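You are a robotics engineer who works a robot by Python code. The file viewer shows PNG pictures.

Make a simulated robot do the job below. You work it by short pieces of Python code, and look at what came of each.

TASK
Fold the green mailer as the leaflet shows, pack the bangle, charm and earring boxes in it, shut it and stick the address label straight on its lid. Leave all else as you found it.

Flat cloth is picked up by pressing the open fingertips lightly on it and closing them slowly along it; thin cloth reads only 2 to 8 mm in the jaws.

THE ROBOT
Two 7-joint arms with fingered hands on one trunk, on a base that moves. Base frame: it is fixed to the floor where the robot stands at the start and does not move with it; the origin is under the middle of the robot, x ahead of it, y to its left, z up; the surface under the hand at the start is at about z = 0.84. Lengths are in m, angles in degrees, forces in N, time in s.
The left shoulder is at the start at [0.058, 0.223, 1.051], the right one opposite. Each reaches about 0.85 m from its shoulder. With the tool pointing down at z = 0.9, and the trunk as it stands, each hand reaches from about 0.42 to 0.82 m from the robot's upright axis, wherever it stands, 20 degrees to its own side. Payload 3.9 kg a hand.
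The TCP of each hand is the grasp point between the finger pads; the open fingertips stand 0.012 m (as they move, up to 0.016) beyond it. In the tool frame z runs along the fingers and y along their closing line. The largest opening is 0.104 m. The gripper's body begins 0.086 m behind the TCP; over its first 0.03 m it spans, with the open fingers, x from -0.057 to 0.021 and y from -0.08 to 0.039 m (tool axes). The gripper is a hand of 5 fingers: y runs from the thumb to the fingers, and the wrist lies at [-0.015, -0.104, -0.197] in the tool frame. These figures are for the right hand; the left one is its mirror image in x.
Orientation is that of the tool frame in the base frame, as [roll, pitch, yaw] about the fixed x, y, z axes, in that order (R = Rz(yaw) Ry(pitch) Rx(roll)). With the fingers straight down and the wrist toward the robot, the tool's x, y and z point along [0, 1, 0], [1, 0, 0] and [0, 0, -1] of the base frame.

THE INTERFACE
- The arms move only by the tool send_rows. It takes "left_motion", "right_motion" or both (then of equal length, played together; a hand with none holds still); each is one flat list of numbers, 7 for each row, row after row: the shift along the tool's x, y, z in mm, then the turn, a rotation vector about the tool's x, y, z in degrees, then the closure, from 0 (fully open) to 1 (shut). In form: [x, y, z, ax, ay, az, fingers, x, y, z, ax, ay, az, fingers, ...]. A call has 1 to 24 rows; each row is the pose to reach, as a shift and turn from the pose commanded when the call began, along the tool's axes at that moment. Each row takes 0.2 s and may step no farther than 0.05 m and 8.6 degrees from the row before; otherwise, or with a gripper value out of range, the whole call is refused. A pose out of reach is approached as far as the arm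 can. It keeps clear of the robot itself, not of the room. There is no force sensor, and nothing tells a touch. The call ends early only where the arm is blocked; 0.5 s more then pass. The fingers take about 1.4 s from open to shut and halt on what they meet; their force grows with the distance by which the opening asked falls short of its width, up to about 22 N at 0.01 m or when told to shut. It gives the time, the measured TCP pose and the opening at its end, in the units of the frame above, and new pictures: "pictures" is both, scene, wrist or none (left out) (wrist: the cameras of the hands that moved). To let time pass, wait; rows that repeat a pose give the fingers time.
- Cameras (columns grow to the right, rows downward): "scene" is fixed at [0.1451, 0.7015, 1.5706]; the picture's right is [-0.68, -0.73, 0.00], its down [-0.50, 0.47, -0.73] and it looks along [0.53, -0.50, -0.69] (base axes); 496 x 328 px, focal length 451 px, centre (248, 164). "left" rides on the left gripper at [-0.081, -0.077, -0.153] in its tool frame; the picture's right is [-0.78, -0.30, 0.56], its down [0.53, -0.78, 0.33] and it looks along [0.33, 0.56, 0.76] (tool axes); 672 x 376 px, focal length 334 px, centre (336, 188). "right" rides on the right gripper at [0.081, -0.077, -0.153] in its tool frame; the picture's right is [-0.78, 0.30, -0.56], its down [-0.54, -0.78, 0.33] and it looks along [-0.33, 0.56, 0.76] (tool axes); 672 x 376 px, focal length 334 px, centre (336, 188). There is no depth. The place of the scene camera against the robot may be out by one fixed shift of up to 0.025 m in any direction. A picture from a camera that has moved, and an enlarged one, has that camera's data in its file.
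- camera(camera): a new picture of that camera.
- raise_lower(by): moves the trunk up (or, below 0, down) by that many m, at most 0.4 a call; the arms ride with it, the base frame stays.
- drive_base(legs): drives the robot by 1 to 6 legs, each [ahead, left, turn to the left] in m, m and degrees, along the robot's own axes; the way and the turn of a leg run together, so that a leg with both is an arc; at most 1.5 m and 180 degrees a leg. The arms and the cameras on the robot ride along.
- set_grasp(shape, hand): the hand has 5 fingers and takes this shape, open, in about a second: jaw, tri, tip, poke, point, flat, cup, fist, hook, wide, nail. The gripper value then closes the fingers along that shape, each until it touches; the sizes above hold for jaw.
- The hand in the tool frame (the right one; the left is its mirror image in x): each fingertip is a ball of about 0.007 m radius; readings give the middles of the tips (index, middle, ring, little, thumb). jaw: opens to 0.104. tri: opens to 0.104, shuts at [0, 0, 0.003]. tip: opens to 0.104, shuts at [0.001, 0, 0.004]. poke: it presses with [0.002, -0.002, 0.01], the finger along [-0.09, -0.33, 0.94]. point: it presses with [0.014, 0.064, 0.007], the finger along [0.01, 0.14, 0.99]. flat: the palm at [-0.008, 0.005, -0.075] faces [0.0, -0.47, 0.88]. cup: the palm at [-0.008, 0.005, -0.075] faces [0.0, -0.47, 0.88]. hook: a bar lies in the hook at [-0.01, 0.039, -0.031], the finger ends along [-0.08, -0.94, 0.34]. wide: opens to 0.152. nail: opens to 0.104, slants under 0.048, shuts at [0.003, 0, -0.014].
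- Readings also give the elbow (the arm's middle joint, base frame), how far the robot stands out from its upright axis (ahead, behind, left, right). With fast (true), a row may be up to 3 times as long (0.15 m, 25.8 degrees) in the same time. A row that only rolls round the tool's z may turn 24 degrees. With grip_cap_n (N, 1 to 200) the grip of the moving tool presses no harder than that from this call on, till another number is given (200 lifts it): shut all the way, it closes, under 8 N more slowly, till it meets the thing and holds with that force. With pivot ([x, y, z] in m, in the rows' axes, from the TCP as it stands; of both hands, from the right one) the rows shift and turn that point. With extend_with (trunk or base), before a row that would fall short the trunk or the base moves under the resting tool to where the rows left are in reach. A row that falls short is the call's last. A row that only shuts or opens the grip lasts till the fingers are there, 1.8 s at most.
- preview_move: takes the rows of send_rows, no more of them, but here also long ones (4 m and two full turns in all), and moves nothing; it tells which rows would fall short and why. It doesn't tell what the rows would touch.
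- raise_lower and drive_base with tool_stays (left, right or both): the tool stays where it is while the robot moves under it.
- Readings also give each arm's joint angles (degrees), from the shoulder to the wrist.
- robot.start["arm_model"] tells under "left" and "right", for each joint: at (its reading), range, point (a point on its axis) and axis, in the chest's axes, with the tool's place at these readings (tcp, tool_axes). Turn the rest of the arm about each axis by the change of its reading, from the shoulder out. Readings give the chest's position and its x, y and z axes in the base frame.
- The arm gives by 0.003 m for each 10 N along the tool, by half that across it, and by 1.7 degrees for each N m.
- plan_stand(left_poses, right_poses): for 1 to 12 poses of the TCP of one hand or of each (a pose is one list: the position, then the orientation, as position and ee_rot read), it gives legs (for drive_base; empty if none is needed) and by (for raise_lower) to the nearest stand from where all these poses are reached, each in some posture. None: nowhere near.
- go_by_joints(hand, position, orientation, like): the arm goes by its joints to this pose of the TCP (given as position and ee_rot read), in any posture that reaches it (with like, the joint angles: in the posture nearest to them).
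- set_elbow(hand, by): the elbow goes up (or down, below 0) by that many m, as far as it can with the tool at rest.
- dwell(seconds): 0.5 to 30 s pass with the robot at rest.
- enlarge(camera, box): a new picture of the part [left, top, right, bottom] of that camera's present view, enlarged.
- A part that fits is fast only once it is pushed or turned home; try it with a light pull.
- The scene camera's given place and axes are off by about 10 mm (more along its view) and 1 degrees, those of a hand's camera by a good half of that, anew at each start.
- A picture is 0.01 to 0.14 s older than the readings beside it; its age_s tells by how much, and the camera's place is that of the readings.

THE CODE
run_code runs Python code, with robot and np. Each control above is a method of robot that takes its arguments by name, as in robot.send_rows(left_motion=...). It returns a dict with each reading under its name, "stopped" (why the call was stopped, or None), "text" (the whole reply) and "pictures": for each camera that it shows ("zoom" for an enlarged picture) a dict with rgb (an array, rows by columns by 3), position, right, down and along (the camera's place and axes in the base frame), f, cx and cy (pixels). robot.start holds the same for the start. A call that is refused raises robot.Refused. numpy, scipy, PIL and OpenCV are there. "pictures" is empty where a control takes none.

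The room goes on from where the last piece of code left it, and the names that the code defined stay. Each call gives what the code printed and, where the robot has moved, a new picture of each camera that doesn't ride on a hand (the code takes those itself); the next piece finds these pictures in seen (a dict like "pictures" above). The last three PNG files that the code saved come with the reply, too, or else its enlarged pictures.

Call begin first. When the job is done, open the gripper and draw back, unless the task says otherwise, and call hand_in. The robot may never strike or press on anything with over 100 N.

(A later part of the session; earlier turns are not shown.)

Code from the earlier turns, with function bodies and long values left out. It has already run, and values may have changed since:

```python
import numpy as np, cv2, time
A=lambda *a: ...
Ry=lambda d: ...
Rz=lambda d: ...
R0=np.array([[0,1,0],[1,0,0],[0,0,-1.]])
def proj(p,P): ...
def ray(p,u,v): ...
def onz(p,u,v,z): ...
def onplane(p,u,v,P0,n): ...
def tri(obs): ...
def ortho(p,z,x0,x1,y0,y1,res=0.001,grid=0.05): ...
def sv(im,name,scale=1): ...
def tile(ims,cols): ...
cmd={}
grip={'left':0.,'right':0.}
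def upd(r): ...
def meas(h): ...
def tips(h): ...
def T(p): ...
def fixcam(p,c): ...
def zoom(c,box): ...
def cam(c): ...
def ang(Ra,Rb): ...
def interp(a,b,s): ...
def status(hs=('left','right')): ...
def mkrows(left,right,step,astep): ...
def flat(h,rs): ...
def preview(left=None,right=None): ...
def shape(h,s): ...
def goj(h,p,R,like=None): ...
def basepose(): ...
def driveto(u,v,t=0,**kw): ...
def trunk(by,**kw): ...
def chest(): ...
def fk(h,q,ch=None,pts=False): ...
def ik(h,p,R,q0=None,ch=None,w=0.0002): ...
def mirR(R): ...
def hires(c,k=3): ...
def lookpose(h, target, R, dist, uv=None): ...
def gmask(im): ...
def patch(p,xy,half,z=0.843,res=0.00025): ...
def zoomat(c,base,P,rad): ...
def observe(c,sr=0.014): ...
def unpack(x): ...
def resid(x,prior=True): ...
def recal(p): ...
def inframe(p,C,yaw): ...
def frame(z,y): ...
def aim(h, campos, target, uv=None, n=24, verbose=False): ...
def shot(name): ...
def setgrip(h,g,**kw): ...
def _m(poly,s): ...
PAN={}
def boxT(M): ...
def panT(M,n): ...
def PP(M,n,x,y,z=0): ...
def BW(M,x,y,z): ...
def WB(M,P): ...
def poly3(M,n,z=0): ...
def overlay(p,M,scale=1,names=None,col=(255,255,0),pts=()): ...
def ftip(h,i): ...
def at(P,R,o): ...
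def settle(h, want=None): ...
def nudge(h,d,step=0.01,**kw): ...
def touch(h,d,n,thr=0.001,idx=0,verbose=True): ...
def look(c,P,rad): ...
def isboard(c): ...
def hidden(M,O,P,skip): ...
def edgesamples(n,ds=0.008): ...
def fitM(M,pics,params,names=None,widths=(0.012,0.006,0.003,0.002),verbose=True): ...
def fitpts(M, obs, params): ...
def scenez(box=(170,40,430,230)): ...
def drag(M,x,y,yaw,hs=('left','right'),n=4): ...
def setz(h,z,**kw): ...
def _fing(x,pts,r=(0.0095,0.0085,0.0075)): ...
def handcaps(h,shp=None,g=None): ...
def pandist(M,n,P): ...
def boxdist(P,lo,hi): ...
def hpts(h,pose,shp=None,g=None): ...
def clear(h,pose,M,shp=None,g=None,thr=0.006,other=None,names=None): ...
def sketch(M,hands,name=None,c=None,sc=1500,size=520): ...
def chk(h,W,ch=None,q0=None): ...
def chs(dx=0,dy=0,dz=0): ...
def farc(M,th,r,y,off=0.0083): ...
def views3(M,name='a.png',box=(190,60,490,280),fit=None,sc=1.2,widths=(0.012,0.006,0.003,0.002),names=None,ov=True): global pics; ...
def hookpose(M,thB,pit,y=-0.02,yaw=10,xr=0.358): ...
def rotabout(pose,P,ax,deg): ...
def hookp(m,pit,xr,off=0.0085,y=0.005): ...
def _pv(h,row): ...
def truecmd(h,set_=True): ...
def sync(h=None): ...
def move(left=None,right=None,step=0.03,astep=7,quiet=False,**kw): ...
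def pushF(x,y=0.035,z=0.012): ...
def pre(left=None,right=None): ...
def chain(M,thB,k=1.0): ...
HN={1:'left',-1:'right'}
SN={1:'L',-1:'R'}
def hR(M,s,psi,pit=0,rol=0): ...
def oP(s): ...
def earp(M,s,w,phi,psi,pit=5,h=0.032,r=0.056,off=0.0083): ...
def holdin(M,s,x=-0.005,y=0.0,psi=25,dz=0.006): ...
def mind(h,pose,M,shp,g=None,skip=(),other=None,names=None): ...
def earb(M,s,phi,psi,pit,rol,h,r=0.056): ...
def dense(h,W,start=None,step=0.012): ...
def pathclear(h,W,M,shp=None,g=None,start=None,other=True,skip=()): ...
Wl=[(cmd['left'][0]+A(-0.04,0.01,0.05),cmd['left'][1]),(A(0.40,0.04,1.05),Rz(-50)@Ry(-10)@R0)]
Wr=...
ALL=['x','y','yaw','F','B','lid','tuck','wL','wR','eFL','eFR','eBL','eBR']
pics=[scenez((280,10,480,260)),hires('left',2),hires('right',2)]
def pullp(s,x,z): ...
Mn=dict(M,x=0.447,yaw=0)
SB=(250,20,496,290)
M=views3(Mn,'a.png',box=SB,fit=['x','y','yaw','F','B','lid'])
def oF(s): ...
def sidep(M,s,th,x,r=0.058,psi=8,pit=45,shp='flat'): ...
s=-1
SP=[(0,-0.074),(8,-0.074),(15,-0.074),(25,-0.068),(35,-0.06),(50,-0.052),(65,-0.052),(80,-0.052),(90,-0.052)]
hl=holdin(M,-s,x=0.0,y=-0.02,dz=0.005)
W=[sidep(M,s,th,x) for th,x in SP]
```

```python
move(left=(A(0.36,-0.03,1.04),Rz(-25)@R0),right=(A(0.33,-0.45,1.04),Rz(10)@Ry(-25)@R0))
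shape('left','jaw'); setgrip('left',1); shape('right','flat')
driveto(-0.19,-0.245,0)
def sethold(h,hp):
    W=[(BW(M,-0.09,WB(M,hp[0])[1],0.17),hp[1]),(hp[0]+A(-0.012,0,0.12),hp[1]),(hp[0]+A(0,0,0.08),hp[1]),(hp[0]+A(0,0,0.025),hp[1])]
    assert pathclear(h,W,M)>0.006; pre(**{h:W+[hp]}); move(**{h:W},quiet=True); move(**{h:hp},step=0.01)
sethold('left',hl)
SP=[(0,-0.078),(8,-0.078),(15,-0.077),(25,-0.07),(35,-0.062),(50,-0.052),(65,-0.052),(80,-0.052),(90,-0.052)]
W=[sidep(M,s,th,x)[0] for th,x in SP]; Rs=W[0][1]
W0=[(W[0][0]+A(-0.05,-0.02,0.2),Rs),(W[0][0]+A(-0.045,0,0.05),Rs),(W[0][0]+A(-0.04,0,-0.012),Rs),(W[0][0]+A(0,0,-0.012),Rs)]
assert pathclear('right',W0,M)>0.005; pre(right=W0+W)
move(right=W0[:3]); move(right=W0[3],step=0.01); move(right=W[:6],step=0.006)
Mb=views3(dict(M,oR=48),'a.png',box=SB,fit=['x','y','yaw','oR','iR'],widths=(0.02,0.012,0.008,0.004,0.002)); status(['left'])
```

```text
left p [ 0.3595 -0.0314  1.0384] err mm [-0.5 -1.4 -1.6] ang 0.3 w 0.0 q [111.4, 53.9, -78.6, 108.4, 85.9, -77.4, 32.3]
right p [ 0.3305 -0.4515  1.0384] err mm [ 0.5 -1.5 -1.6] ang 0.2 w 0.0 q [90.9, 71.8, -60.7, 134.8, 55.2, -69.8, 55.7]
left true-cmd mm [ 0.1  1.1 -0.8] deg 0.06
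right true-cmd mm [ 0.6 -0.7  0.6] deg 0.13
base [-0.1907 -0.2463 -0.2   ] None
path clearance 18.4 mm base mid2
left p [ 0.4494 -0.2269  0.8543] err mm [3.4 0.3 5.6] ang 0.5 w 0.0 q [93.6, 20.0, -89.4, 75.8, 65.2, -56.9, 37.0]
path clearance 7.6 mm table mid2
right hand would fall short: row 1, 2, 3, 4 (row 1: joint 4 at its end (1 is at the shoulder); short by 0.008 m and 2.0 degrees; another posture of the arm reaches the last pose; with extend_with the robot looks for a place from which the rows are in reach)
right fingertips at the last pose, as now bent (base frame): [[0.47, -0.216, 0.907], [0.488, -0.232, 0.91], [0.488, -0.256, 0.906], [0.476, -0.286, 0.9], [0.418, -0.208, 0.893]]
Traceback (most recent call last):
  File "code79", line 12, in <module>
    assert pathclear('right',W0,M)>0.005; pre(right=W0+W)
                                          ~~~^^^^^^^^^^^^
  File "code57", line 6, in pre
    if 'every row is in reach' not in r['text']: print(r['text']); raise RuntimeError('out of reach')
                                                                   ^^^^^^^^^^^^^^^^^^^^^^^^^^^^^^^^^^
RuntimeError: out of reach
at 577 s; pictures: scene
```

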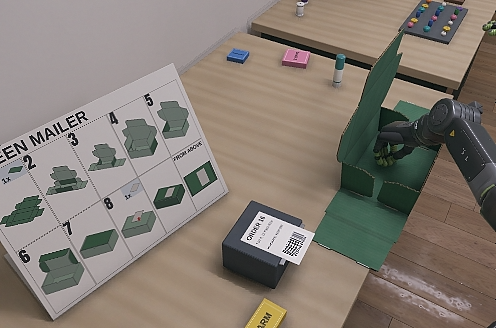

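```python
def drivekeep(u,v,t=0,stay='both'):
    k={h:cmd[h] for h in(('left','right') if stay=='both' else (stay,))}
    driveto(u,v,t,tool_stays=stay); move(**k,step=0.005,quiet=True)
drivekeep(-0.25,-0.245,0,'left')
W0[0]=(W[0][0]+A(-0.05,-0.03,0.14),Rs)
assert pathclear('right',W0,M)>0.005; pre(right=W0+W)
move(right=W0[:3]); move(right=W0[3],step=0.01); move(right=W[:6],step=0.006)
Mb=views3(dict(M,oR=48),'a.png',box=SB,fit=['x','y','yaw','oR','iR'],widths=(0.02,0.012,0.008,0.004,0.002)); status(['left'])
```

```text
left true-cmd mm [-1.3 -0.4 -0. ] deg 0.16
right true-cmd mm [0.4 1.1 0.6] deg 0.12
base [-0.2493 -0.2477  0.3   ] None
path clearance 7.6 mm table mid2
right p [ 0.277  -0.4062  0.7374] err mm [ 0.1 -1.4  0.6] ang 0.2 w 0.0001 q [43.0, 49.6, -79.5, 111.9, -45.2, -57.4, 103.7]
right p [ 0.3165 -0.4042  0.7365] err mm [-0.4  0.6 -0.3] ang 0.2 w 0.0001 q [46.7, 46.5, -78.9, 105.0, -42.7, -53.2, 104.2]
right p [ 0.3432 -0.3915  0.8021] err mm [ 0.2 -0.   0.9] ang 0.4 w 0.0001 q [54.4, 46.2, -77.0, 109.4, -29.8, -54.6, 94.6]
fit {'x': 0.4474, 'y': -0.2073, 'yaw': -0.4, 'oR': 54.4, 'iR': -7.4} n 348 med 0.78 {'oR': 12, 'iR': 25}
left p [ 0.4484 -0.2293  0.8543] err mm [ 2.5 -2.   5.6] ang 0.3 w 0.0 q [92.8, 10.5, -86.8, 52.9, 72.9, -53.7, 20.4]
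at 589 s; pictures: scene, a.png
```

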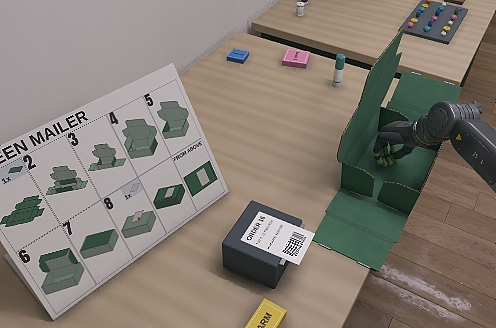

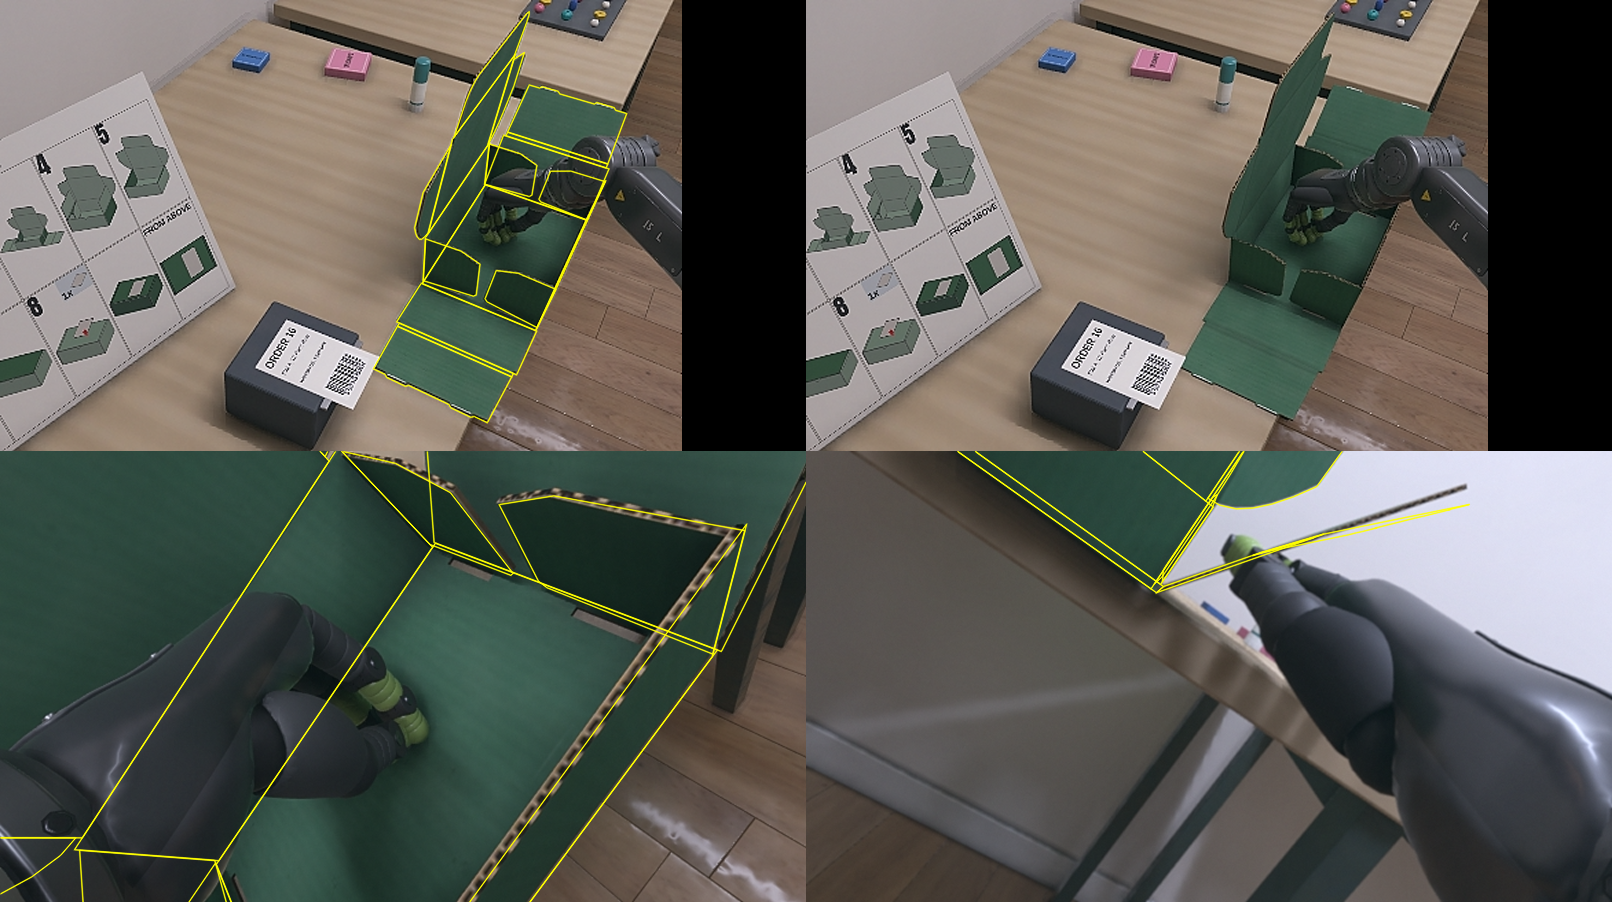

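```python
M.update(x=Mb['x'],y=Mb['y'],yaw=Mb['yaw'])
W=[sidep(M,s,th,x)[0] for th,x in ((65,-0.052),(80,-0.052),(90,-0.052),(92,-0.052))]
move(right=W,step=0.005)
Mb=views3(dict(M,oR=90),'a.png',box=SB,fit=['x','y','yaw','oR','F','B','lid']); status(['left'])
move(right=[sidep(M,s,th,x)[0] for th,x in ((80,-0.052),(65,-0.052),(50,-0.052))],step=0.008)
nudge('right',(-0.06,-0.005,0),step=0.015)
M=views3(dict(Mb,oR=60),'b.png',box=SB,fit=['x','y','yaw','oR','F','B','lid'])
```

```text
right p [ 0.345  -0.3546  0.8211] err mm [-0.1 -1.2  0.1] ang 0.6 w 0.096 q [57.4, 41.0, -77.7, 110.2, -26.1, -59.8, 90.3]
fit {'x': 0.4478, 'y': -0.2065, 'yaw': -0.4, 'oR': 89.5, 'F': 86.9, 'B': 84.5, 'lid': 7.6} n 338 med 0.78 {'F': 31, 'B': 0, 'lid': 0, 'oR': 20}
left p [ 0.4483 -0.2292  0.8543] err mm [ 2.4 -2.   5.6] ang 0.3 w 0.0 q [92.9, 10.5, -86.8, 53.1, 72.9, -53.7, 20.5]
right p [ 0.3457 -0.3918  0.8002] err mm [ 0.8  0.  -1. ] ang 0.3 w 0.0001 q [54.3, 46.0, -76.6, 108.8, -29.7, -54.0, 94.3]
right p [ 0.2842 -0.3971  0.8012] err mm [-0.6 -0.3  0. ] ang 0.3 w 0.0961 q [49.1, 51.2, -77.8, 120.1, -34.0, -60.5, 94.7]
fit {'x': 0.4478, 'y': -0.2072, 'yaw': -0.4, 'oR': 50.3, 'F': 86.9, 'B': 84.5, 'lid': 7.5} n 348 med 0.70 {'F': 29, 'B': 0, 'lid': 0, 'oR': 10}
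at 595 s; pictures: scene, a.png, b.png
```

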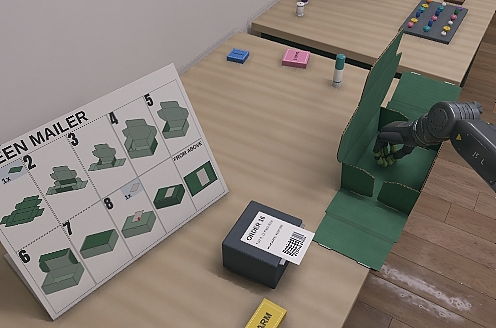

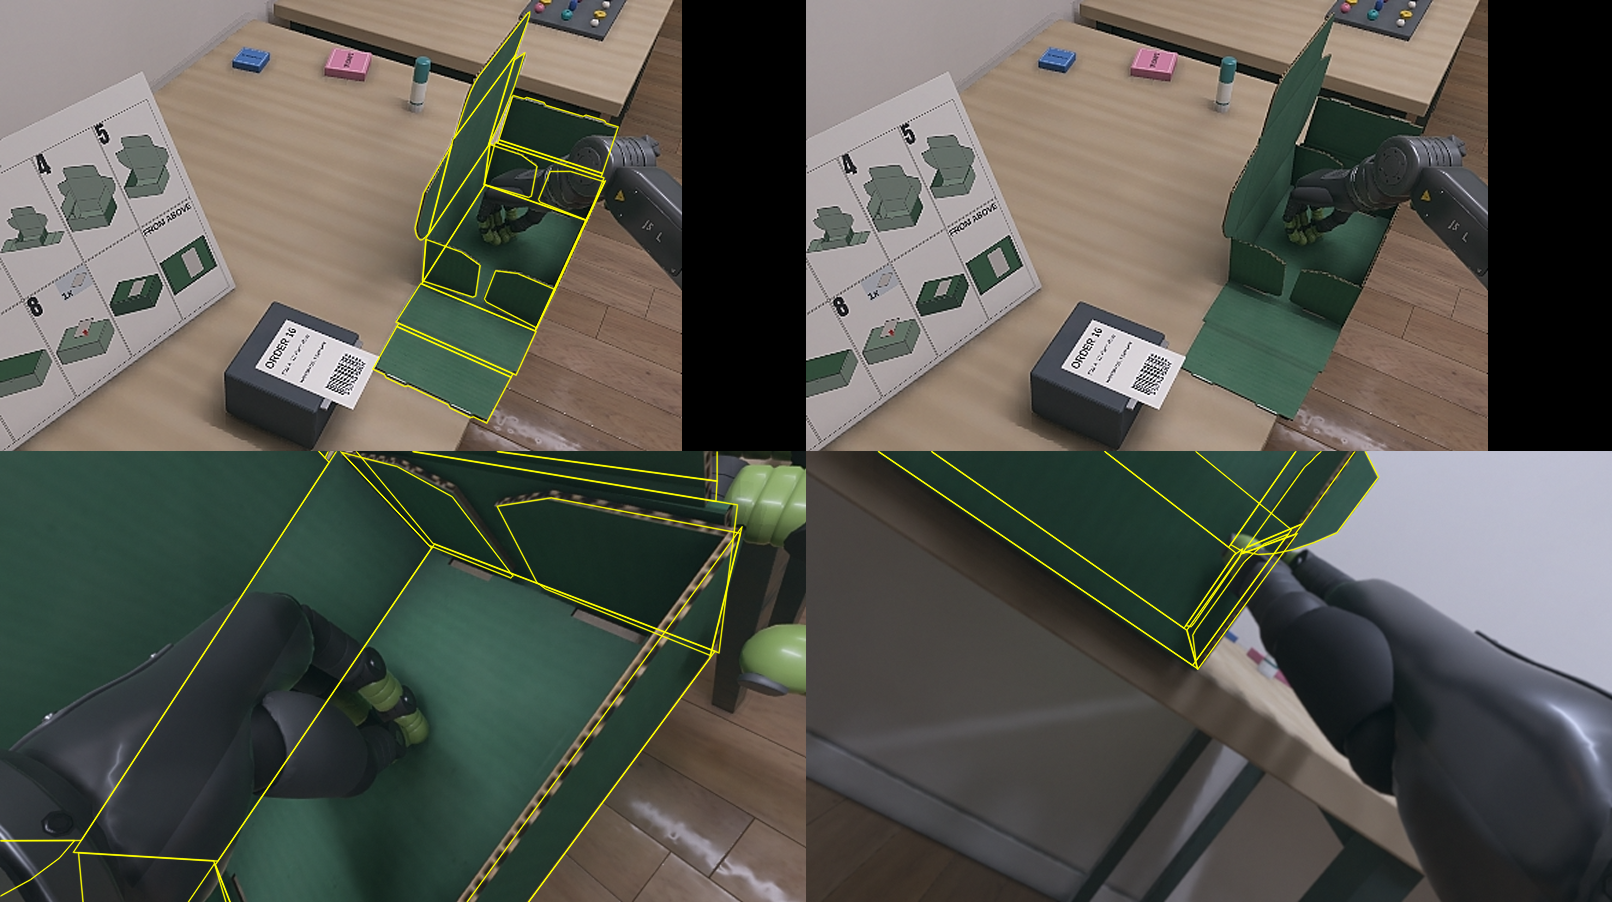

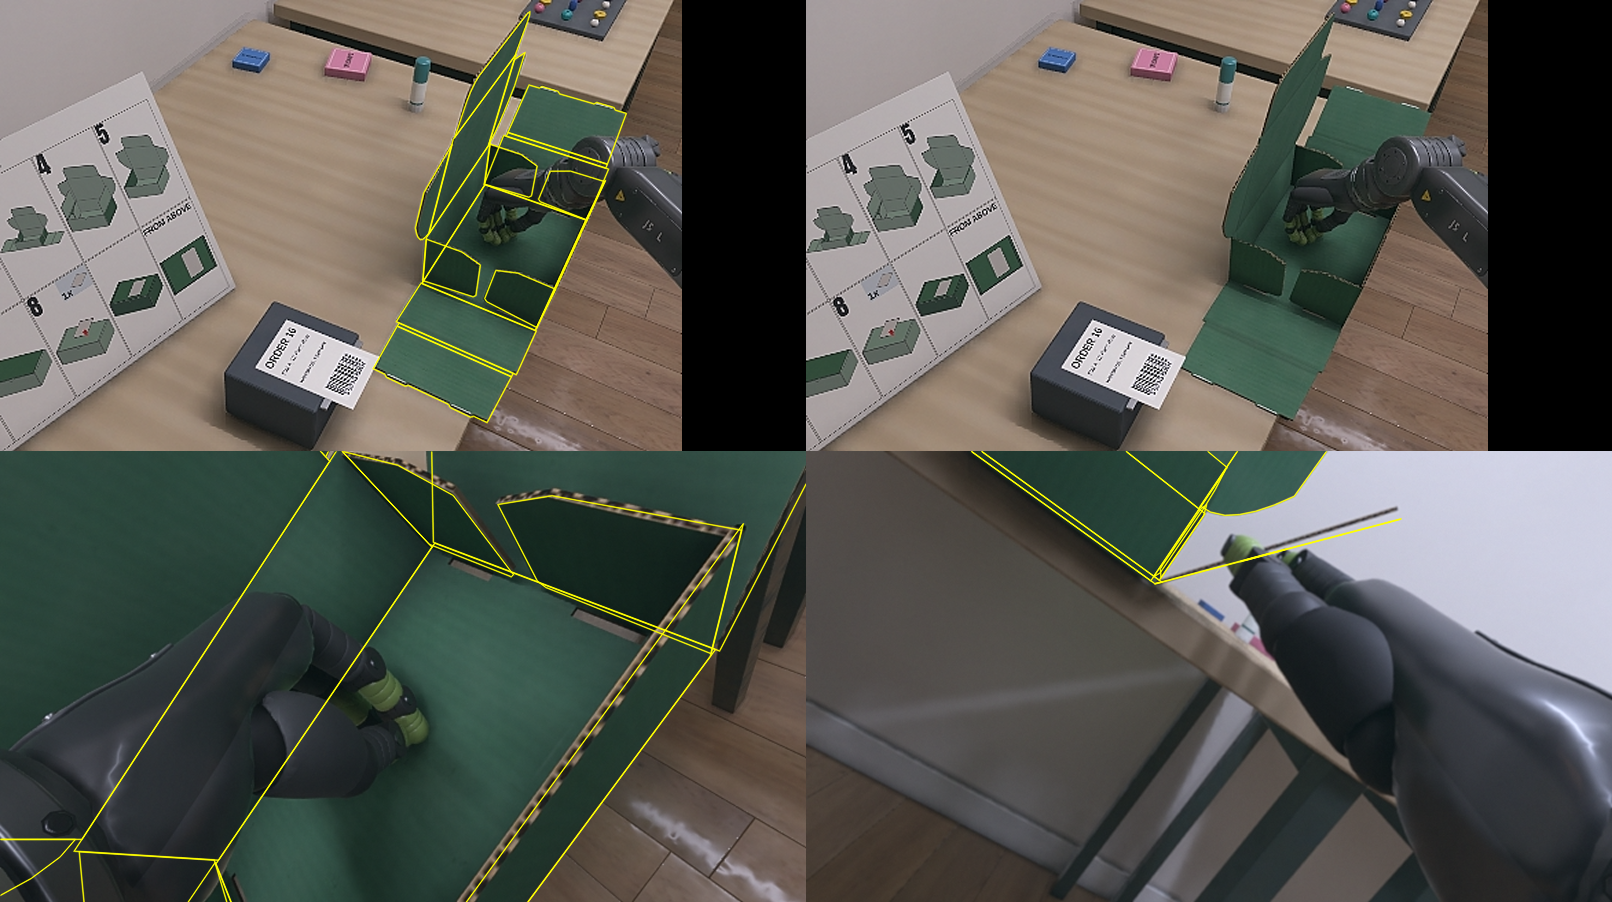

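```python
M['oR']=53
Wr=[(cmd['right'][0]+A(-0.03,-0.06,0.1),cmd['right'][1]),(A(0.25,-0.5,1.03),Rz(25)@Ry(-10)@R0)]
assert pathclear('right',Wr,M)>0.005; move(right=Wr)
def unhold(h,to):
    W=[(cmd[h][0]+A(-0.003,0,0.03),cmd[h][1]),(cmd[h][0]+A(-0.012,0,0.12),cmd[h][1]),(BW(M,-0.12,WB(M,cmd[h][0])[1],0.18),cmd[h][1]),to]
    assert pathclear(h,W[1:],M,start=W[0])>0.005; move(**{h:W},step=0.025)
unhold('left',(A(0.25,0.03,1.02),Rz(-10)@Ry(-25)@R0))
shape('left','flat'); shape('right','jaw'); setgrip('right',1)
driveto(-0.25,-0.17,0)
s=1; hr=holdin(M,-s,x=0.0,y=-0.02,dz=0.005)
move(right=(A(0.26,-0.3,1.03),hr[1]),quiet=True); sethold('right',hr)
SP=[(0,-0.078),(8,-0.078),(15,-0.077),(25,-0.07),(35,-0.062),(50,-0.052),(65,-0.052),(80,-0.052),(90,-0.052),(92,-0.052)]
W=[sidep(M,s,th,x)[0] for th,x in SP]; Rs=W[0][1]
W0=[(W[0][0]+A(-0.05,0.03,0.14),Rs),(W[0][0]+A(-0.045,0,0.05),Rs),(W[0][0]+A(-0.04,0,-0.012),Rs),(W[0][0]+A(0,0,-0.012),Rs)]
assert pathclear('left',W0,M)>0.005; pre(left=W0+W)
move(left=W0[:3]); move(left=W0[3],step=0.01); move(left=W[:6],step=0.006)
Mb=views3(dict(M,oL=50),'a.png',box=SB,fit=['x','y','yaw','oL'],widths=(0.02,0.012,0.008,0.004,0.002)); status(['right'])
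```

```text
path clearance 32.2 mm oR mid2
right p [ 0.2489 -0.4997  1.0286] err mm [-1.1  0.3 -1.4] ang 0.3 w 0.0961 q [95.8, 69.5, -64.6, 116.1, 82.0, -68.4, 23.8]
path clearance 32.2 mm lid palm
left p [0.2514 0.03   1.0199] err mm [ 1.4 -0.  -0.1] ang 0.2 w 0.0 q [98.3, 78.2, -76.4, 129.2, 54.8, -56.4, 51.7]
left true-cmd mm [-0.1 -1.1 -0.2] deg 0.08
right true-cmd mm [-0.7  0.1 -0.1] deg 0.09
base [-0.2503 -0.1694 -0.2   ] None
path clearance 18.4 mm base mid2
right p [ 0.448  -0.1871  0.8543] err mm [0.  0.1 5.6] ang 0.4 w 0.0001 q [88.9, 10.6, -78.9, 53.4, 65.7, -57.1, 20.4]
path clearance 2.8 mm table mid2
Traceback (most recent call last):
  File "code82", line 16, in <module>
    assert pathclear('left',W0,M)>0.005; pre(left=W0+W)
           ^^^^^^^^^^^^^^^^^^^^^^^^^^^^
AssertionError
at 618 s; pictures: scene
```

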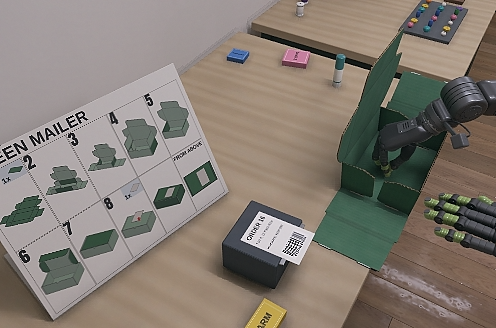

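```python
SP=[(0,-0.082),(8,-0.082),(15,-0.08),(25,-0.072),(35,-0.062),(50,-0.052),(65,-0.052),(80,-0.052),(90,-0.052),(92,-0.052)]
W=[sidep(M,s,th,x)[0] for th,x in SP]; Rs=W[0][1]
W0=[(W[0][0]+A(-0.05,0.03,0.14),Rs),(W[0][0]+A(-0.045,0,0.05),Rs),(W[0][0]+A(-0.04,0,-0.012),Rs),(W[0][0]+A(0,0,-0.012),Rs)]
assert pathclear('left',W0,M)>0.005; pre(left=W0+W)
move(left=W0[:3]); move(left=W0[3],step=0.01); move(left=W[:6],step=0.006)
Mb=views3(dict(M,oL=50),'a.png',box=SB,fit=['x','y','yaw','oL'],widths=(0.02,0.012,0.008,0.004,0.002)); status(['right'])
```

```text
path clearance 6.8 mm table mid2
left p [ 0.2777 -0.007   0.7398] err mm [0.  0.7 1.6] ang 0.2 w 0.0959 q [52.8, 50.0, -91.7, 110.8, -44.1, -59.9, 109.7]
left p [ 0.3172 -0.0077  0.7384] err mm [-0.6 -0.   0.2] ang 0.3 w 0.0959 q [54.8, 47.2, -89.4, 104.0, -41.9, -54.8, 110.2]
left p [ 0.3482 -0.0214  0.8012] err mm [0.6 0.  0. ] ang 0.4 w 0.0959 q [63.2, 46.4, -88.0, 107.0, -29.6, -54.8, 102.0]
fit {'x': 0.4475, 'y': -0.2059, 'yaw': -0.3, 'oL': 54.2} n 264 med 0.87 {'oL': 14}
right p [ 0.4482 -0.1869  0.8542] err mm [0.3 0.3 5.5] ang 0.4 w 0.0001 q [88.7, 10.5, -79.0, 53.2, 65.7, -56.9, 20.4]
at 626 s; pictures: scene, a.png
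```

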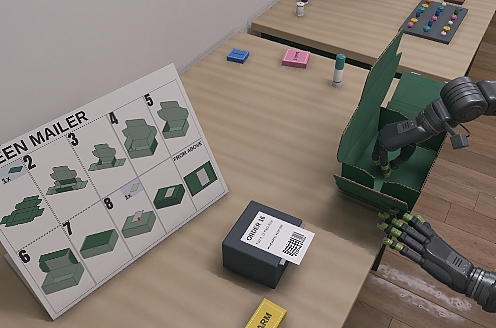

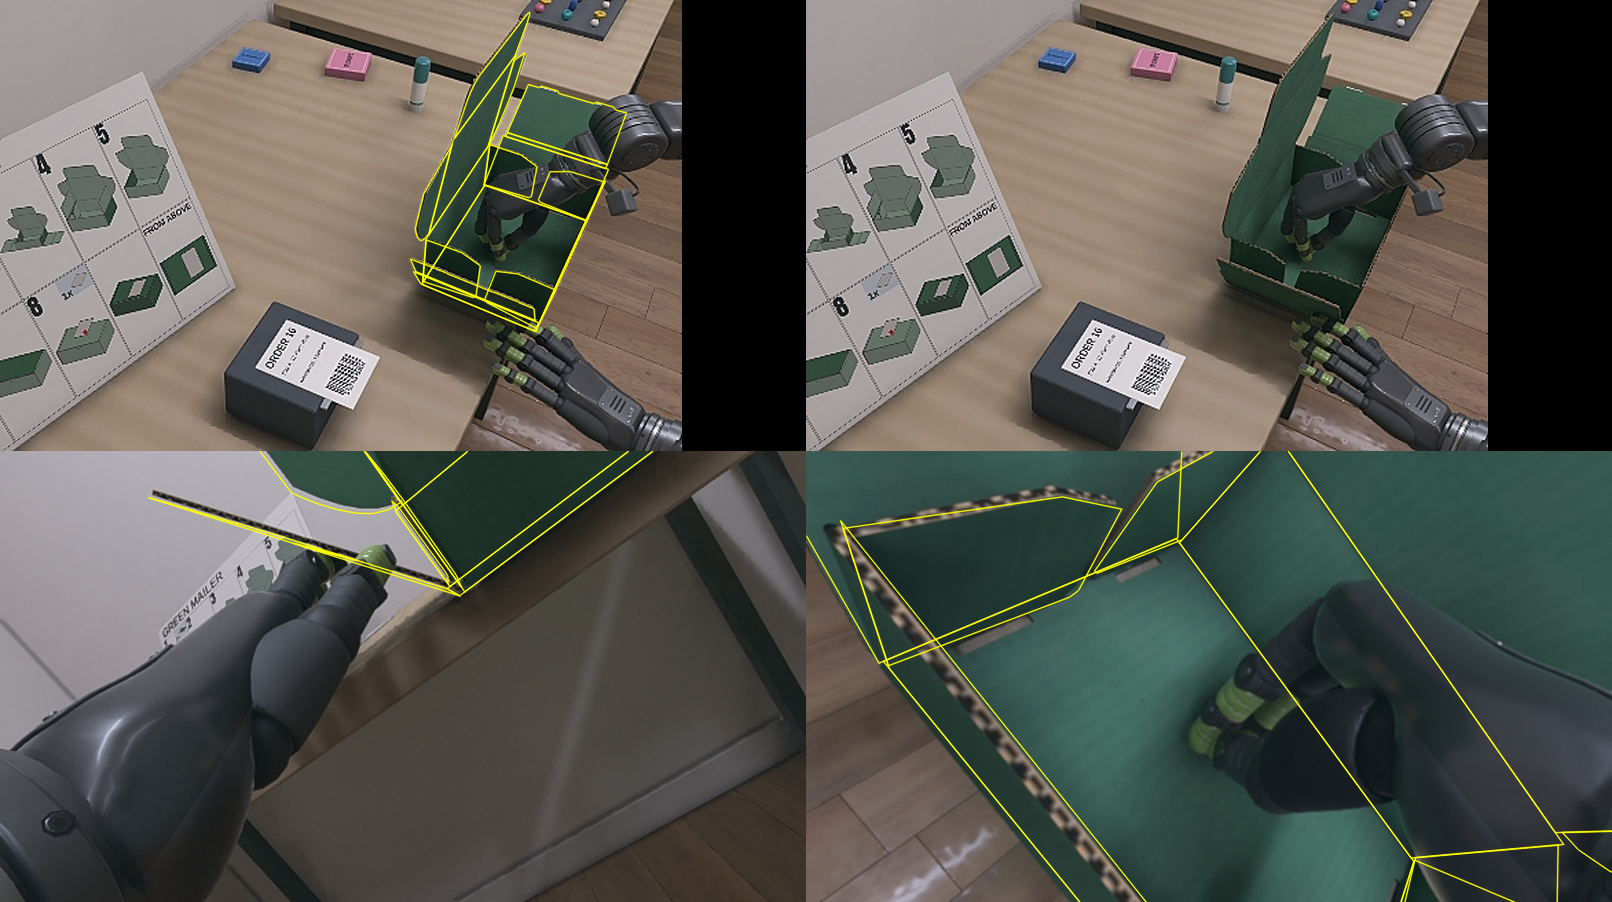

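```python
move(left=W[6:],step=0.005)
Mb=fitM(dict(M,oL=90),[scenez(SB),cam('left'),cam('right')],['x','y','yaw','oL'])
move(left=[sidep(M,s,th,x)[0] for th,x in ((80,-0.052),(65,-0.052),(50,-0.052))],step=0.008)
nudge('left',(-0.06,0.005,0),step=0.015)
M=views3(dict(Mb,oL=54),'b.png',box=SB,fit=['x','y','yaw','oL','F','B','lid'])
def gD(D): return float(np.clip((0.118-D)/0.104,0,1))
def rollp(M,s,tho,al,r,psi,zt=0.042,x=0.0,pmax=60,D0=None,extra=0.0):
    m=dict(M); m['o'+SN[s]]=tho; m['s'+SN[s]]=al/2; m['i'+SN[s]]=al/2
    Pf=WB(M,PP(m,'i'+SN[s],x,s*(0.206+r),-0.0083)); yf,zf=Pf[1]*s,Pf[2]
    yt=0.1215+0.0093; pit=np.degrees(np.arctan2(zf-zt,yt-yf)); D=np.hypot(zf-zt,yt-yf)/np.sin(np.radians(psi))**(0 if pit>pmax else np.cos(np.radians(pit))**2)
    if pit>pmax: pit=pmax; D=D0 or min(0.118,(zf-zt)/np.sin(np.radians(pit)))
    g=gD(D); R=hR(M,s,psi,pit); p=BW(M,x,yf*s,zf)-R@A(0.011*s,0.059-0.052*g,0.004)
    return (p,R,min(1,g+extra)),m
RP=[(53,0,0.064,72,0.06),(65,0,0.064,72,0.085),(78,0,0.063,74,0.105),(90,0,0.062,75,None),(90,25,0.061,76,None),(90,50,0.06,78,None),(90,70,0.06,81,None),(90,90,0.06,84,None),(90,105,0.059,86,None),(90,120,0.058,88,None),(90,135,0.056,90,None),(90,150,0.053,90,None),(90,165,0.05,90,None),(90,180,0.048,90,None)]
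hr=holdin(M,-s,x=-0.005,y=0.035,dz=0.005)
WW=[rollp(M,s,a,b,r,psi,D0=D0) for a,b,r,psi,D0 in RP]
for e,(w,m) in zip(RP,WW): print(e[:2],'g %.2f'%w[2],clear('left',w,m,'jaw',w[2],other=hpts('right',hr),thr=0.008),clear('right',hr,m,thr=0.012,names=[n for n in PAN if n!='base']))
for bx in(-0.15,-0.08):
    ch=chs(bx-basepose()[0],0,0); q=chk('left',[w[0] for w in WW[::2]],ch,q0=[80,55,-80,90,120,-40,-40]); chk('right',[hr],ch)
sv(np.vstack([sketch(WW[k][1],[hpts('left',WW[k][0],'jaw',WW[k][0][2]),hpts('right',hr)],c=BW(M,0,0.12,0.1),sc=1100,size=420) for k in(0,5,9)]),'a.png')
```

```text
left p [ 0.3474 -0.0595  0.8211] err mm [-0.   0.3  0.1] ang 0.5 w 0.0959 q [65.5, 41.5, -87.8, 108.6, -24.8, -60.0, 97.0]
fit {'x': 0.4474, 'y': -0.2059, 'yaw': -0.2, 'oL': 89.7} n 282 med 0.90 {'oL': 20}
left p [ 0.3471 -0.0207  0.8024] err mm [-0.5  0.7  1.2] ang 0.3 w 0.0959 q [63.2, 46.6, -88.1, 107.2, -29.5, -54.7, 101.8]
left p [ 0.2884 -0.0163  0.8013] err mm [0.7 0.1 0.1] ang 0.3 w 0.0959 q [58.9, 51.8, -89.3, 118.3, -33.5, -61.3, 101.3]
fit {'x': 0.4467, 'y': -0.2061, 'yaw': -0.3, 'oL': 52.9, 'F': 87.9, 'B': 84.1, 'lid': 7.7} n 275 med 0.82 {'F': 30, 'B': 0, 'lid': 0, 'oL': 15}
(53, 0) g 0.56 {'iL': 'idx1:-9 idx2:-8 mid2:-5'} {'table': 'mid2:-3 idx2:-2 th2:-2'}
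(65, 0) g 0.32 {'iL': 'idx2:-4 idx1:-4 mid2:-1'} {'table': 'mid2:-3 idx2:-2 th2:-2'}
(78, 0) g 0.12 {'iL': 'idx2:-4 mid2:-0 idx1:3'} {'table': 'mid2:-3 idx2:-2 th2:-2'}
(90, 0) g 0.00 {'iL': 'idx2:-3 mid2:-0 idx1:7'} {'table': 'mid2:-3 idx2:-2 th2:-2'}
(90, 25) g 0.00 {'iL': 'idx2:-3 mid2:-0 ring2:8'} {'table': 'mid2:-3 idx2:-2 th2:-2'}
(90, 50) g 0.14 {'eFL': 'th2:5', 'oL': 'th2:-2', 'iL': 'idx2:-2 mid2:0 ring2:6'} {'table': 'mid2:-3 idx2:-2 th2:-2'}
(90, 70) g 0.20 {'eFL': 'th2:6', 'oL': 'th2:-1', 'iL': 'idx2:-1 mid2:0 ring2:5'} {'table': 'mid2:-3 idx2:-2 th2:-2'}
(90, 90) g 0.27 {'eFL': 'th2:7', 'oL': 'th2:-1', 'iL': 'mid2:-0 idx2:0 ring2:4'} {'table': 'mid2:-3 idx2:-2 th2:-2'}
(90, 105) g 0.36 {'eFL': 'th2:7', 'oL': 'th2:-0', 'iL': 'mid2:-0 idx2:0 ring2:3'} {'table': 'mid2:-3 idx2:-2 th2:-2'}
(90, 120) g 0.45 {'eFL': 'th2:7', 'oL': 'th2:-0', 'iL': 'mid2:-0 idx2:0 ring2:3'} {'table': 'mid2:-3 idx2:-2 th2:-2'}
(90, 135) g 0.55 {'eFL': 'th2:8', 'oL': 'th2:0', 'iL': 'mid2:-0 idx2:-0 ring2:3'} {'table': 'mid2:-3 idx2:-2 th2:-2'}
(90, 150) g 0.66 {'eFL': 'th2:8', 'oL': 'th2:-0 th1:5', 'sL': 'th1:6', 'iL': 'mid2:-1 idx2:-0 ring2:3'} {'table': 'mid2:-3 idx2:-2 th2:-2'}
(90, 165) g 0.78 {'eFL': 'th2:8', 'oL': 'th2:-0 th1:2 th0:7', 'sL': 'th1:2 th0:7', 'iL': 'mid2:-1 idx2:-0 ring2:2'} {'table': 'mid2:-3 idx2:-2 th2:-2'}
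(90, 180) g 0.89 {'eBL': 'mid2:4 ring2:4', 'eFL': 'idx2:-2 mid2:-0 th1:5', 'oL': 'th1:-5 th2:-2 th0:4', 'sL': 'th1:-5 th0:4', 'iL': 'mid2:-1 idx2:-0 th1:1'} {'table': 'mid2:-3 idx2:-2 th2:-2'}
   [0.432 0.026 0.933] [ 54.  46. -41.  70. 155. -61. -91.] 
   [ 0.429 -0.02   0.942] [ 55.  44. -43.  74. 153. -57. -88.] 
   [ 0.429 -0.075  0.937] [ 57.  39. -46.  76. 151. -53. -88.] 
   [ 0.431 -0.107  0.922] [ 67.  36. -57.  73. 141. -54. -78.] 
   [ 0.434 -0.111  0.904] [ 81.  32. -69.  68. 127. -62. -65.] 
   [ 0.436 -0.105  0.891] [ 90.  26. -79.  63. 117. -70. -59.] 
   [ 0.436 -0.094  0.884] [ 97.  20. -87.  61. 108. -76. -52.] 
   [ 0.441 -0.241  0.849] [ 85.  32. -80.  92.  58. -64.  38.] 
   [0.432 0.026 0.933] [ 41.  56. -35.  89. 159. -54. -92.] 
   [ 0.429 -0.02   0.942] [ 44.  53. -39.  93. 156. -49. -89.] 
   [ 0.429 -0.075  0.937] [ 47.  48. -43.  95. 152. -44. -87.] 
   [ 0.431 -0.107  0.922] [ 60.  46. -55.  93. 140. -45. -74.] 
   [ 0.434 -0.111  0.904] [ 77.  42. -69.  90. 123. -54. -56.] 
   [ 0.436 -0.105  0.891] [ 88.  36. -78.  86. 112. -65. -47.] 
   [ 0.436 -0.094  0.884] [ 95.  30. -85.  84. 103. -73. -38.] 
   [ 0.441 -0.241  0.849] [ 82.  37. -79. 109.  53. -70.  49.]
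at 633 s; pictures: scene, b.png, a.png
```

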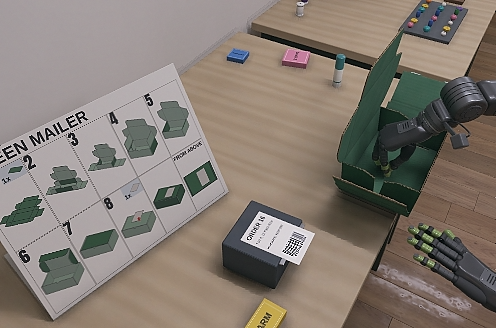

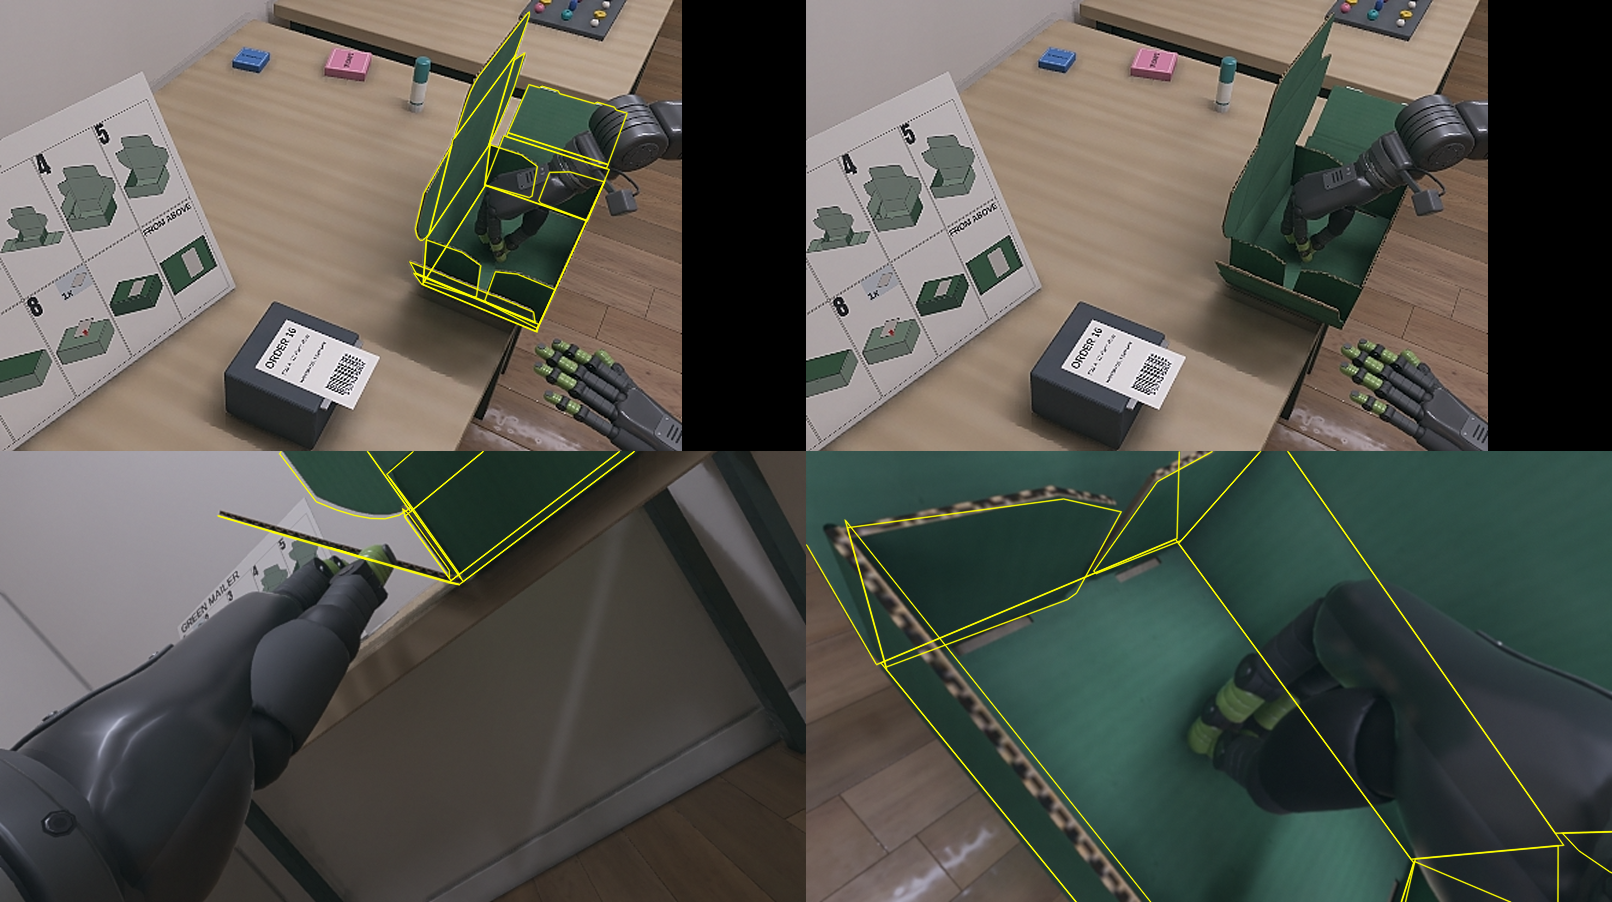

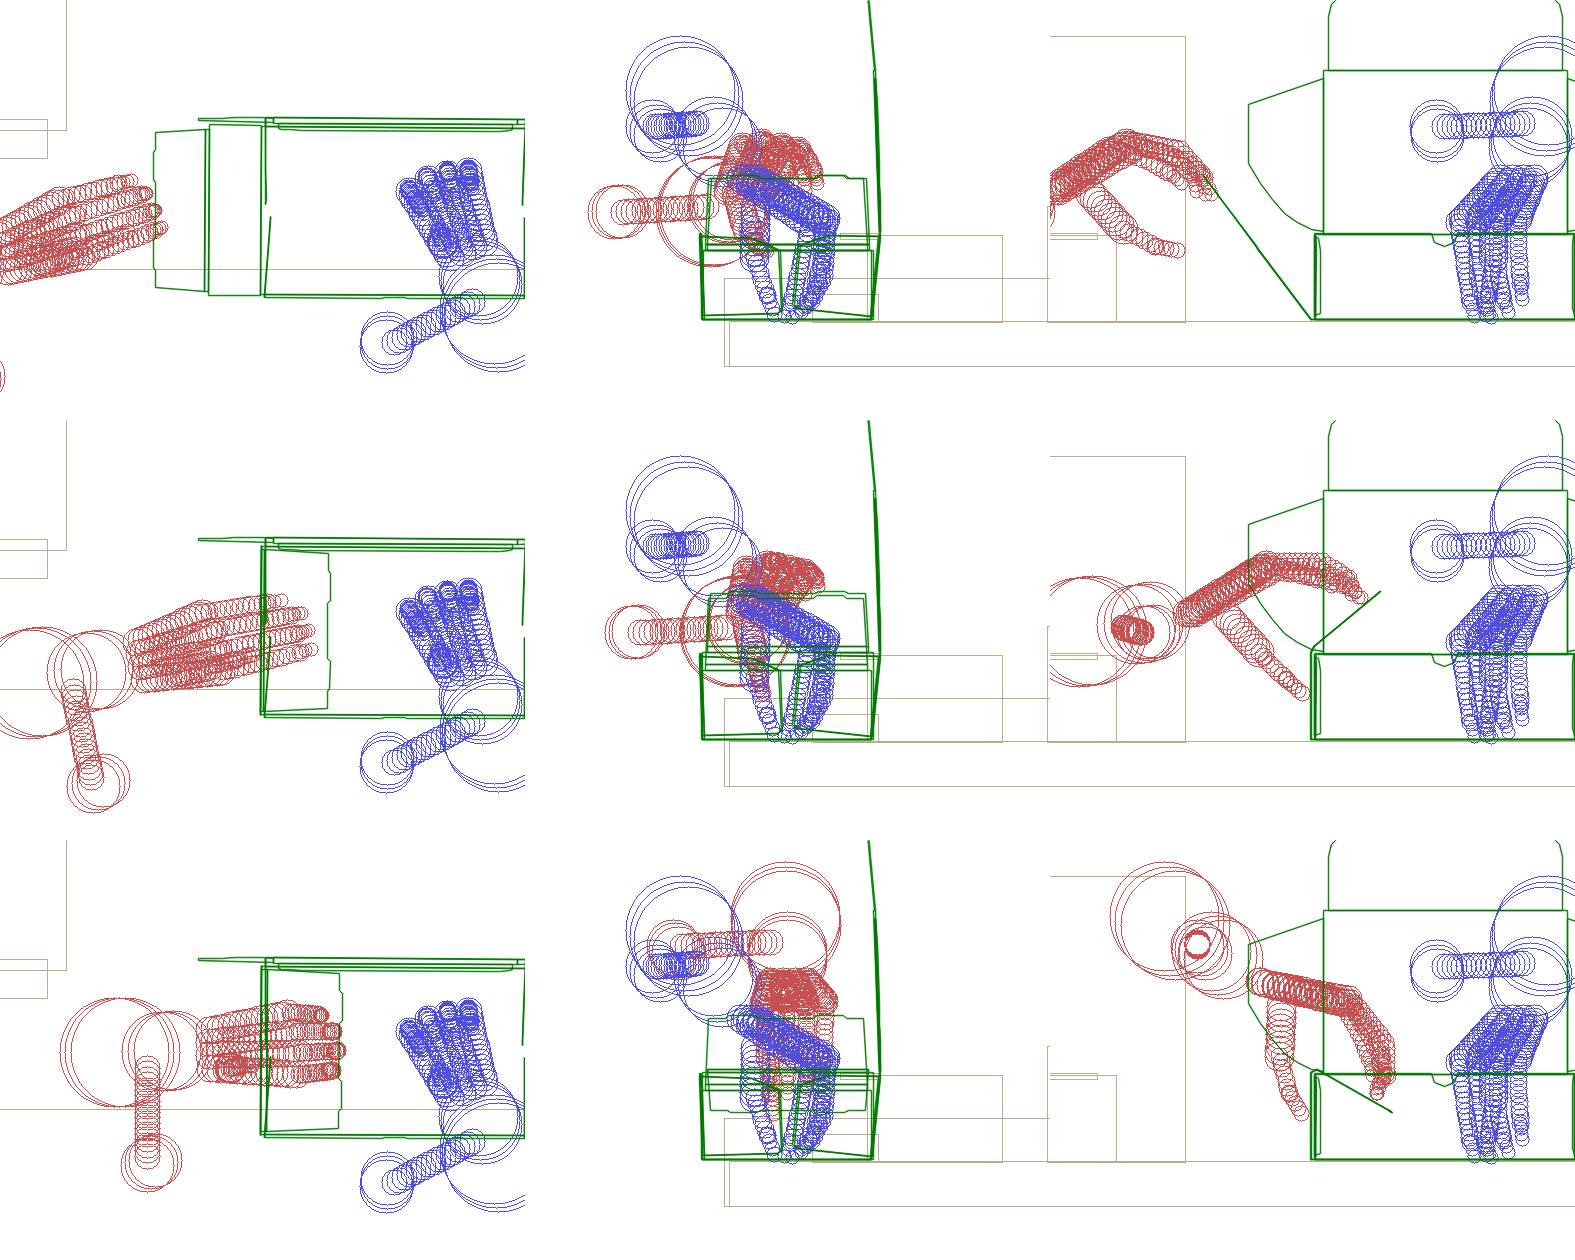

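```python
_mk=mkrows
def mkrows(left,right,step,astep):
    rows=_mk(left,right,step,astep)
    for h in rows:
        g=grip[h]; gl=rows[h][-1][2]; out=[]
        for i,(p,R,gg) in enumerate(rows[h]):
            if gg==gl and abs(gl-g)>=0.03: g=gl
            elif abs(gg-g)>=0.035 and (abs(gl-gg)>=0.03): g=gg
            elif i==len(rows[h])-1 and abs(gl-g)>=0.03: g=gl
            out.append((p,R,g))
        rows[h]=out
    return rows
Wl=[(cmd['left'][0]+A(-0.03,0.08,0.1),cmd['left'][1]),(A(0.27,0.12,1.03),Rz(-40)@Ry(-20)@R0)]
assert pathclear('left',Wl,M)>0.005; move(left=Wl); shape('left','jaw'); setgrip('left',0.25)
nudge('right',(0,0,0.025),quiet=True); drivekeep(-0.13,-0.19,0,'right')
move(right=(hr[0]+A(0,0,0.022),hr[1]),step=0.015); move(right=hr,step=0.01)
RP=[(53,0,0.054,72,0.092),(65,0,0.056,72,0.097),(78,0,0.059,74,0.108),(90,0,0.06,75,None),(90,25,0.06,76,None),(90,50,0.06,78,None),(90,70,0.06,81,None),(90,90,0.06,84,None),(90,105,0.059,86,None),(90,120,0.058,88,None),(90,135,0.055,90,None),(90,150,0.051,90,None),(90,165,0.047,90,None),(90,180,0.044,90,None)]
def rollpath(M,s): return [rollp(M,s,a,b,r,psi,D0=D0,zt=0.042 if b<140 else 0.037,x=0.002) for a,b,r,psi,D0 in RP]
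WW=rollpath(M,s)
for e,(w,m) in zip(RP,WW): print(e[:2],'g %.2f'%w[2],clear('left',w,m,'jaw',w[2],other=hpts('right',hr),thr=0.004))
w0=WW[0][0]; W0=[(w0[0]+A(-0.06,0.06,0.09),w0[1]),(w0[0]+A(0,0.04,0.012),w0[1])]
pathclear('left',W0,M); pre(left=W0+[w[0] for w in WW])
```

```text
path clearance 31.1 mm oL idx2
left p [0.2714 0.1195 1.0289] err mm [ 1.4 -0.5 -1.1] ang 0.3 w 0.0959 q [108.5, 76.5, -85.6, 106.2, 107.6, -47.7, -12.3]
left true-cmd mm [-0.2 -0.7 -1.2] deg 0.04
right true-cmd mm [ 0.4 -1.1 -0.2] deg 0.08
base [-0.1285 -0.1901  0.2   ] None
right p [ 0.4415 -0.2421  0.8703] err mm [ 0.  -1.  -0.4] ang 0.2 w 0.0001 q [87.2, 31.0, -79.9, 96.0, 57.9, -67.4, 43.1]
right p [ 0.4423 -0.241   0.8539] err mm [0.9 0.1 5.2] ang 0.2 w 0.0001 q [85.2, 30.9, -80.5, 95.7, 55.6, -65.7, 43.5]
(53, 0) g 0.25 {'iL': 'mid1:-6 idx1:-4 mid2:-4'}
(65, 0) g 0.20 {'iL': 'idx2:-4 mid1:-1 idx1:-1'}
(78, 0) g 0.10 {'iL': 'idx2:-3 mid2:-0 idx1:4'}
(90, 0) g 0.00 {'iL': 'idx2:-3 mid2:-0'}
(90, 25) g 0.01 {'iL': 'idx2:-3 mid2:-0'}
(90, 50) g 0.14 {'oL': 'th2:-2', 'iL': 'idx2:-2 mid2:0'}
(90, 70) g 0.20 {'oL': 'th2:-1', 'iL': 'idx2:-1 mid2:0'}
(90, 90) g 0.27 {'oL': 'th2:-1', 'iL': 'mid2:-0 idx2:0 ring2:4'}
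(90, 105) g 0.36 {'oL': 'th2:-0', 'iL': 'mid2:-0 idx2:0 ring2:3'}
(90, 120) g 0.45 {'oL': 'th2:-0', 'iL': 'mid2:-0 idx2:0 ring2:3'}
(90, 135) g 0.56 {'oL': 'th2:0', 'iL': 'mid2:-1 idx2:-0 ring2:3'}
(90, 150) g 0.67 {'oL': 'th2:0', 'iL': 'mid2:-1 idx2:-0 ring2:2'}
(90, 165) g 0.79 {'oL': 'th2:0', 'iL': 'mid2:-1 idx2:-0 ring2:1'}
(90, 180) g 0.91 {'eBL': 'ring2:2 mid2:3', 'eFL': 'idx2:-2 mid2:1', 'oL': 'th2:-0', 'iL': 'mid2:-1 idx2:-1 ring2:0'}
path clearance 21.8 mm iL idx2
at 645 s; pictures: scene
```

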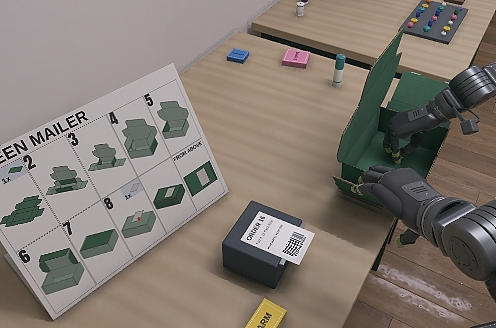

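```python
move(left=W0); move(left=[w[0] for w in WW[:4]],step=0.007,astep=3)
Mb=views3(dict(M,oL=85,sL=3,iL=3),'a.png',box=SB,fit=['x','y','yaw','oL','iL'])
move(left=[w[0] for w in WW[4:6]],step=0.006,astep=3)
Mb=views3(dict(M,oL=90,sL=25,iL=25),'b.png',box=SB,fit=['x','y','yaw','oL','iL']); print(WB(M,tips('left'))); status(['right'])
```

```text
left p [0.4313 0.0676 0.922 ] err mm [ 0.1  0.4 -0.8] ang 0.3 w 0.0781 q [44.9, 44.1, -21.5, 66.5, 143.4, -73.8, -85.1]
left p [ 0.4302 -0.0471  0.9392] err mm [-0.2  0.1  0.8] ang 0.4 w 0.1012 q [45.8, 37.7, -26.6, 79.1, 137.4, -60.7, -79.3]
fit {'x': 0.4464, 'y': -0.2059, 'yaw': -0.2, 'oL': 93.8, 'iL': -9.8} n 366 med 0.84 {'oL': 26, 'iL': 46}
left p [ 0.4316 -0.1007  0.9295] err mm [-0.7  0.1 -0.1] ang 0.3 w 0.0919 q [48.9, 32.7, -31.5, 78.0, 134.8, -58.8, -78.8]
fit {'x': 0.4463, 'y': -0.2058, 'yaw': -0.2, 'oL': 97.6, 'iL': 15.4} n 360 med 0.98 {'oL': 21, 'iL': 38}
[[-0.0151  0.0741  0.1271]
 [ 0.002   0.0775  0.1304]
 [ 0.0162  0.0851  0.1337]
 [ 0.0293  0.1015  0.1401]
 [-0.021   0.1299  0.0407]]
right p [ 0.4428 -0.2407  0.8537] err mm [1.3 0.4 5. ] ang 0.2 w 0.0001 q [86.0, 31.0, -81.5, 95.7, 56.1, -65.2, 44.0]
at 655 s; pictures: scene, a.png, b.png
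```

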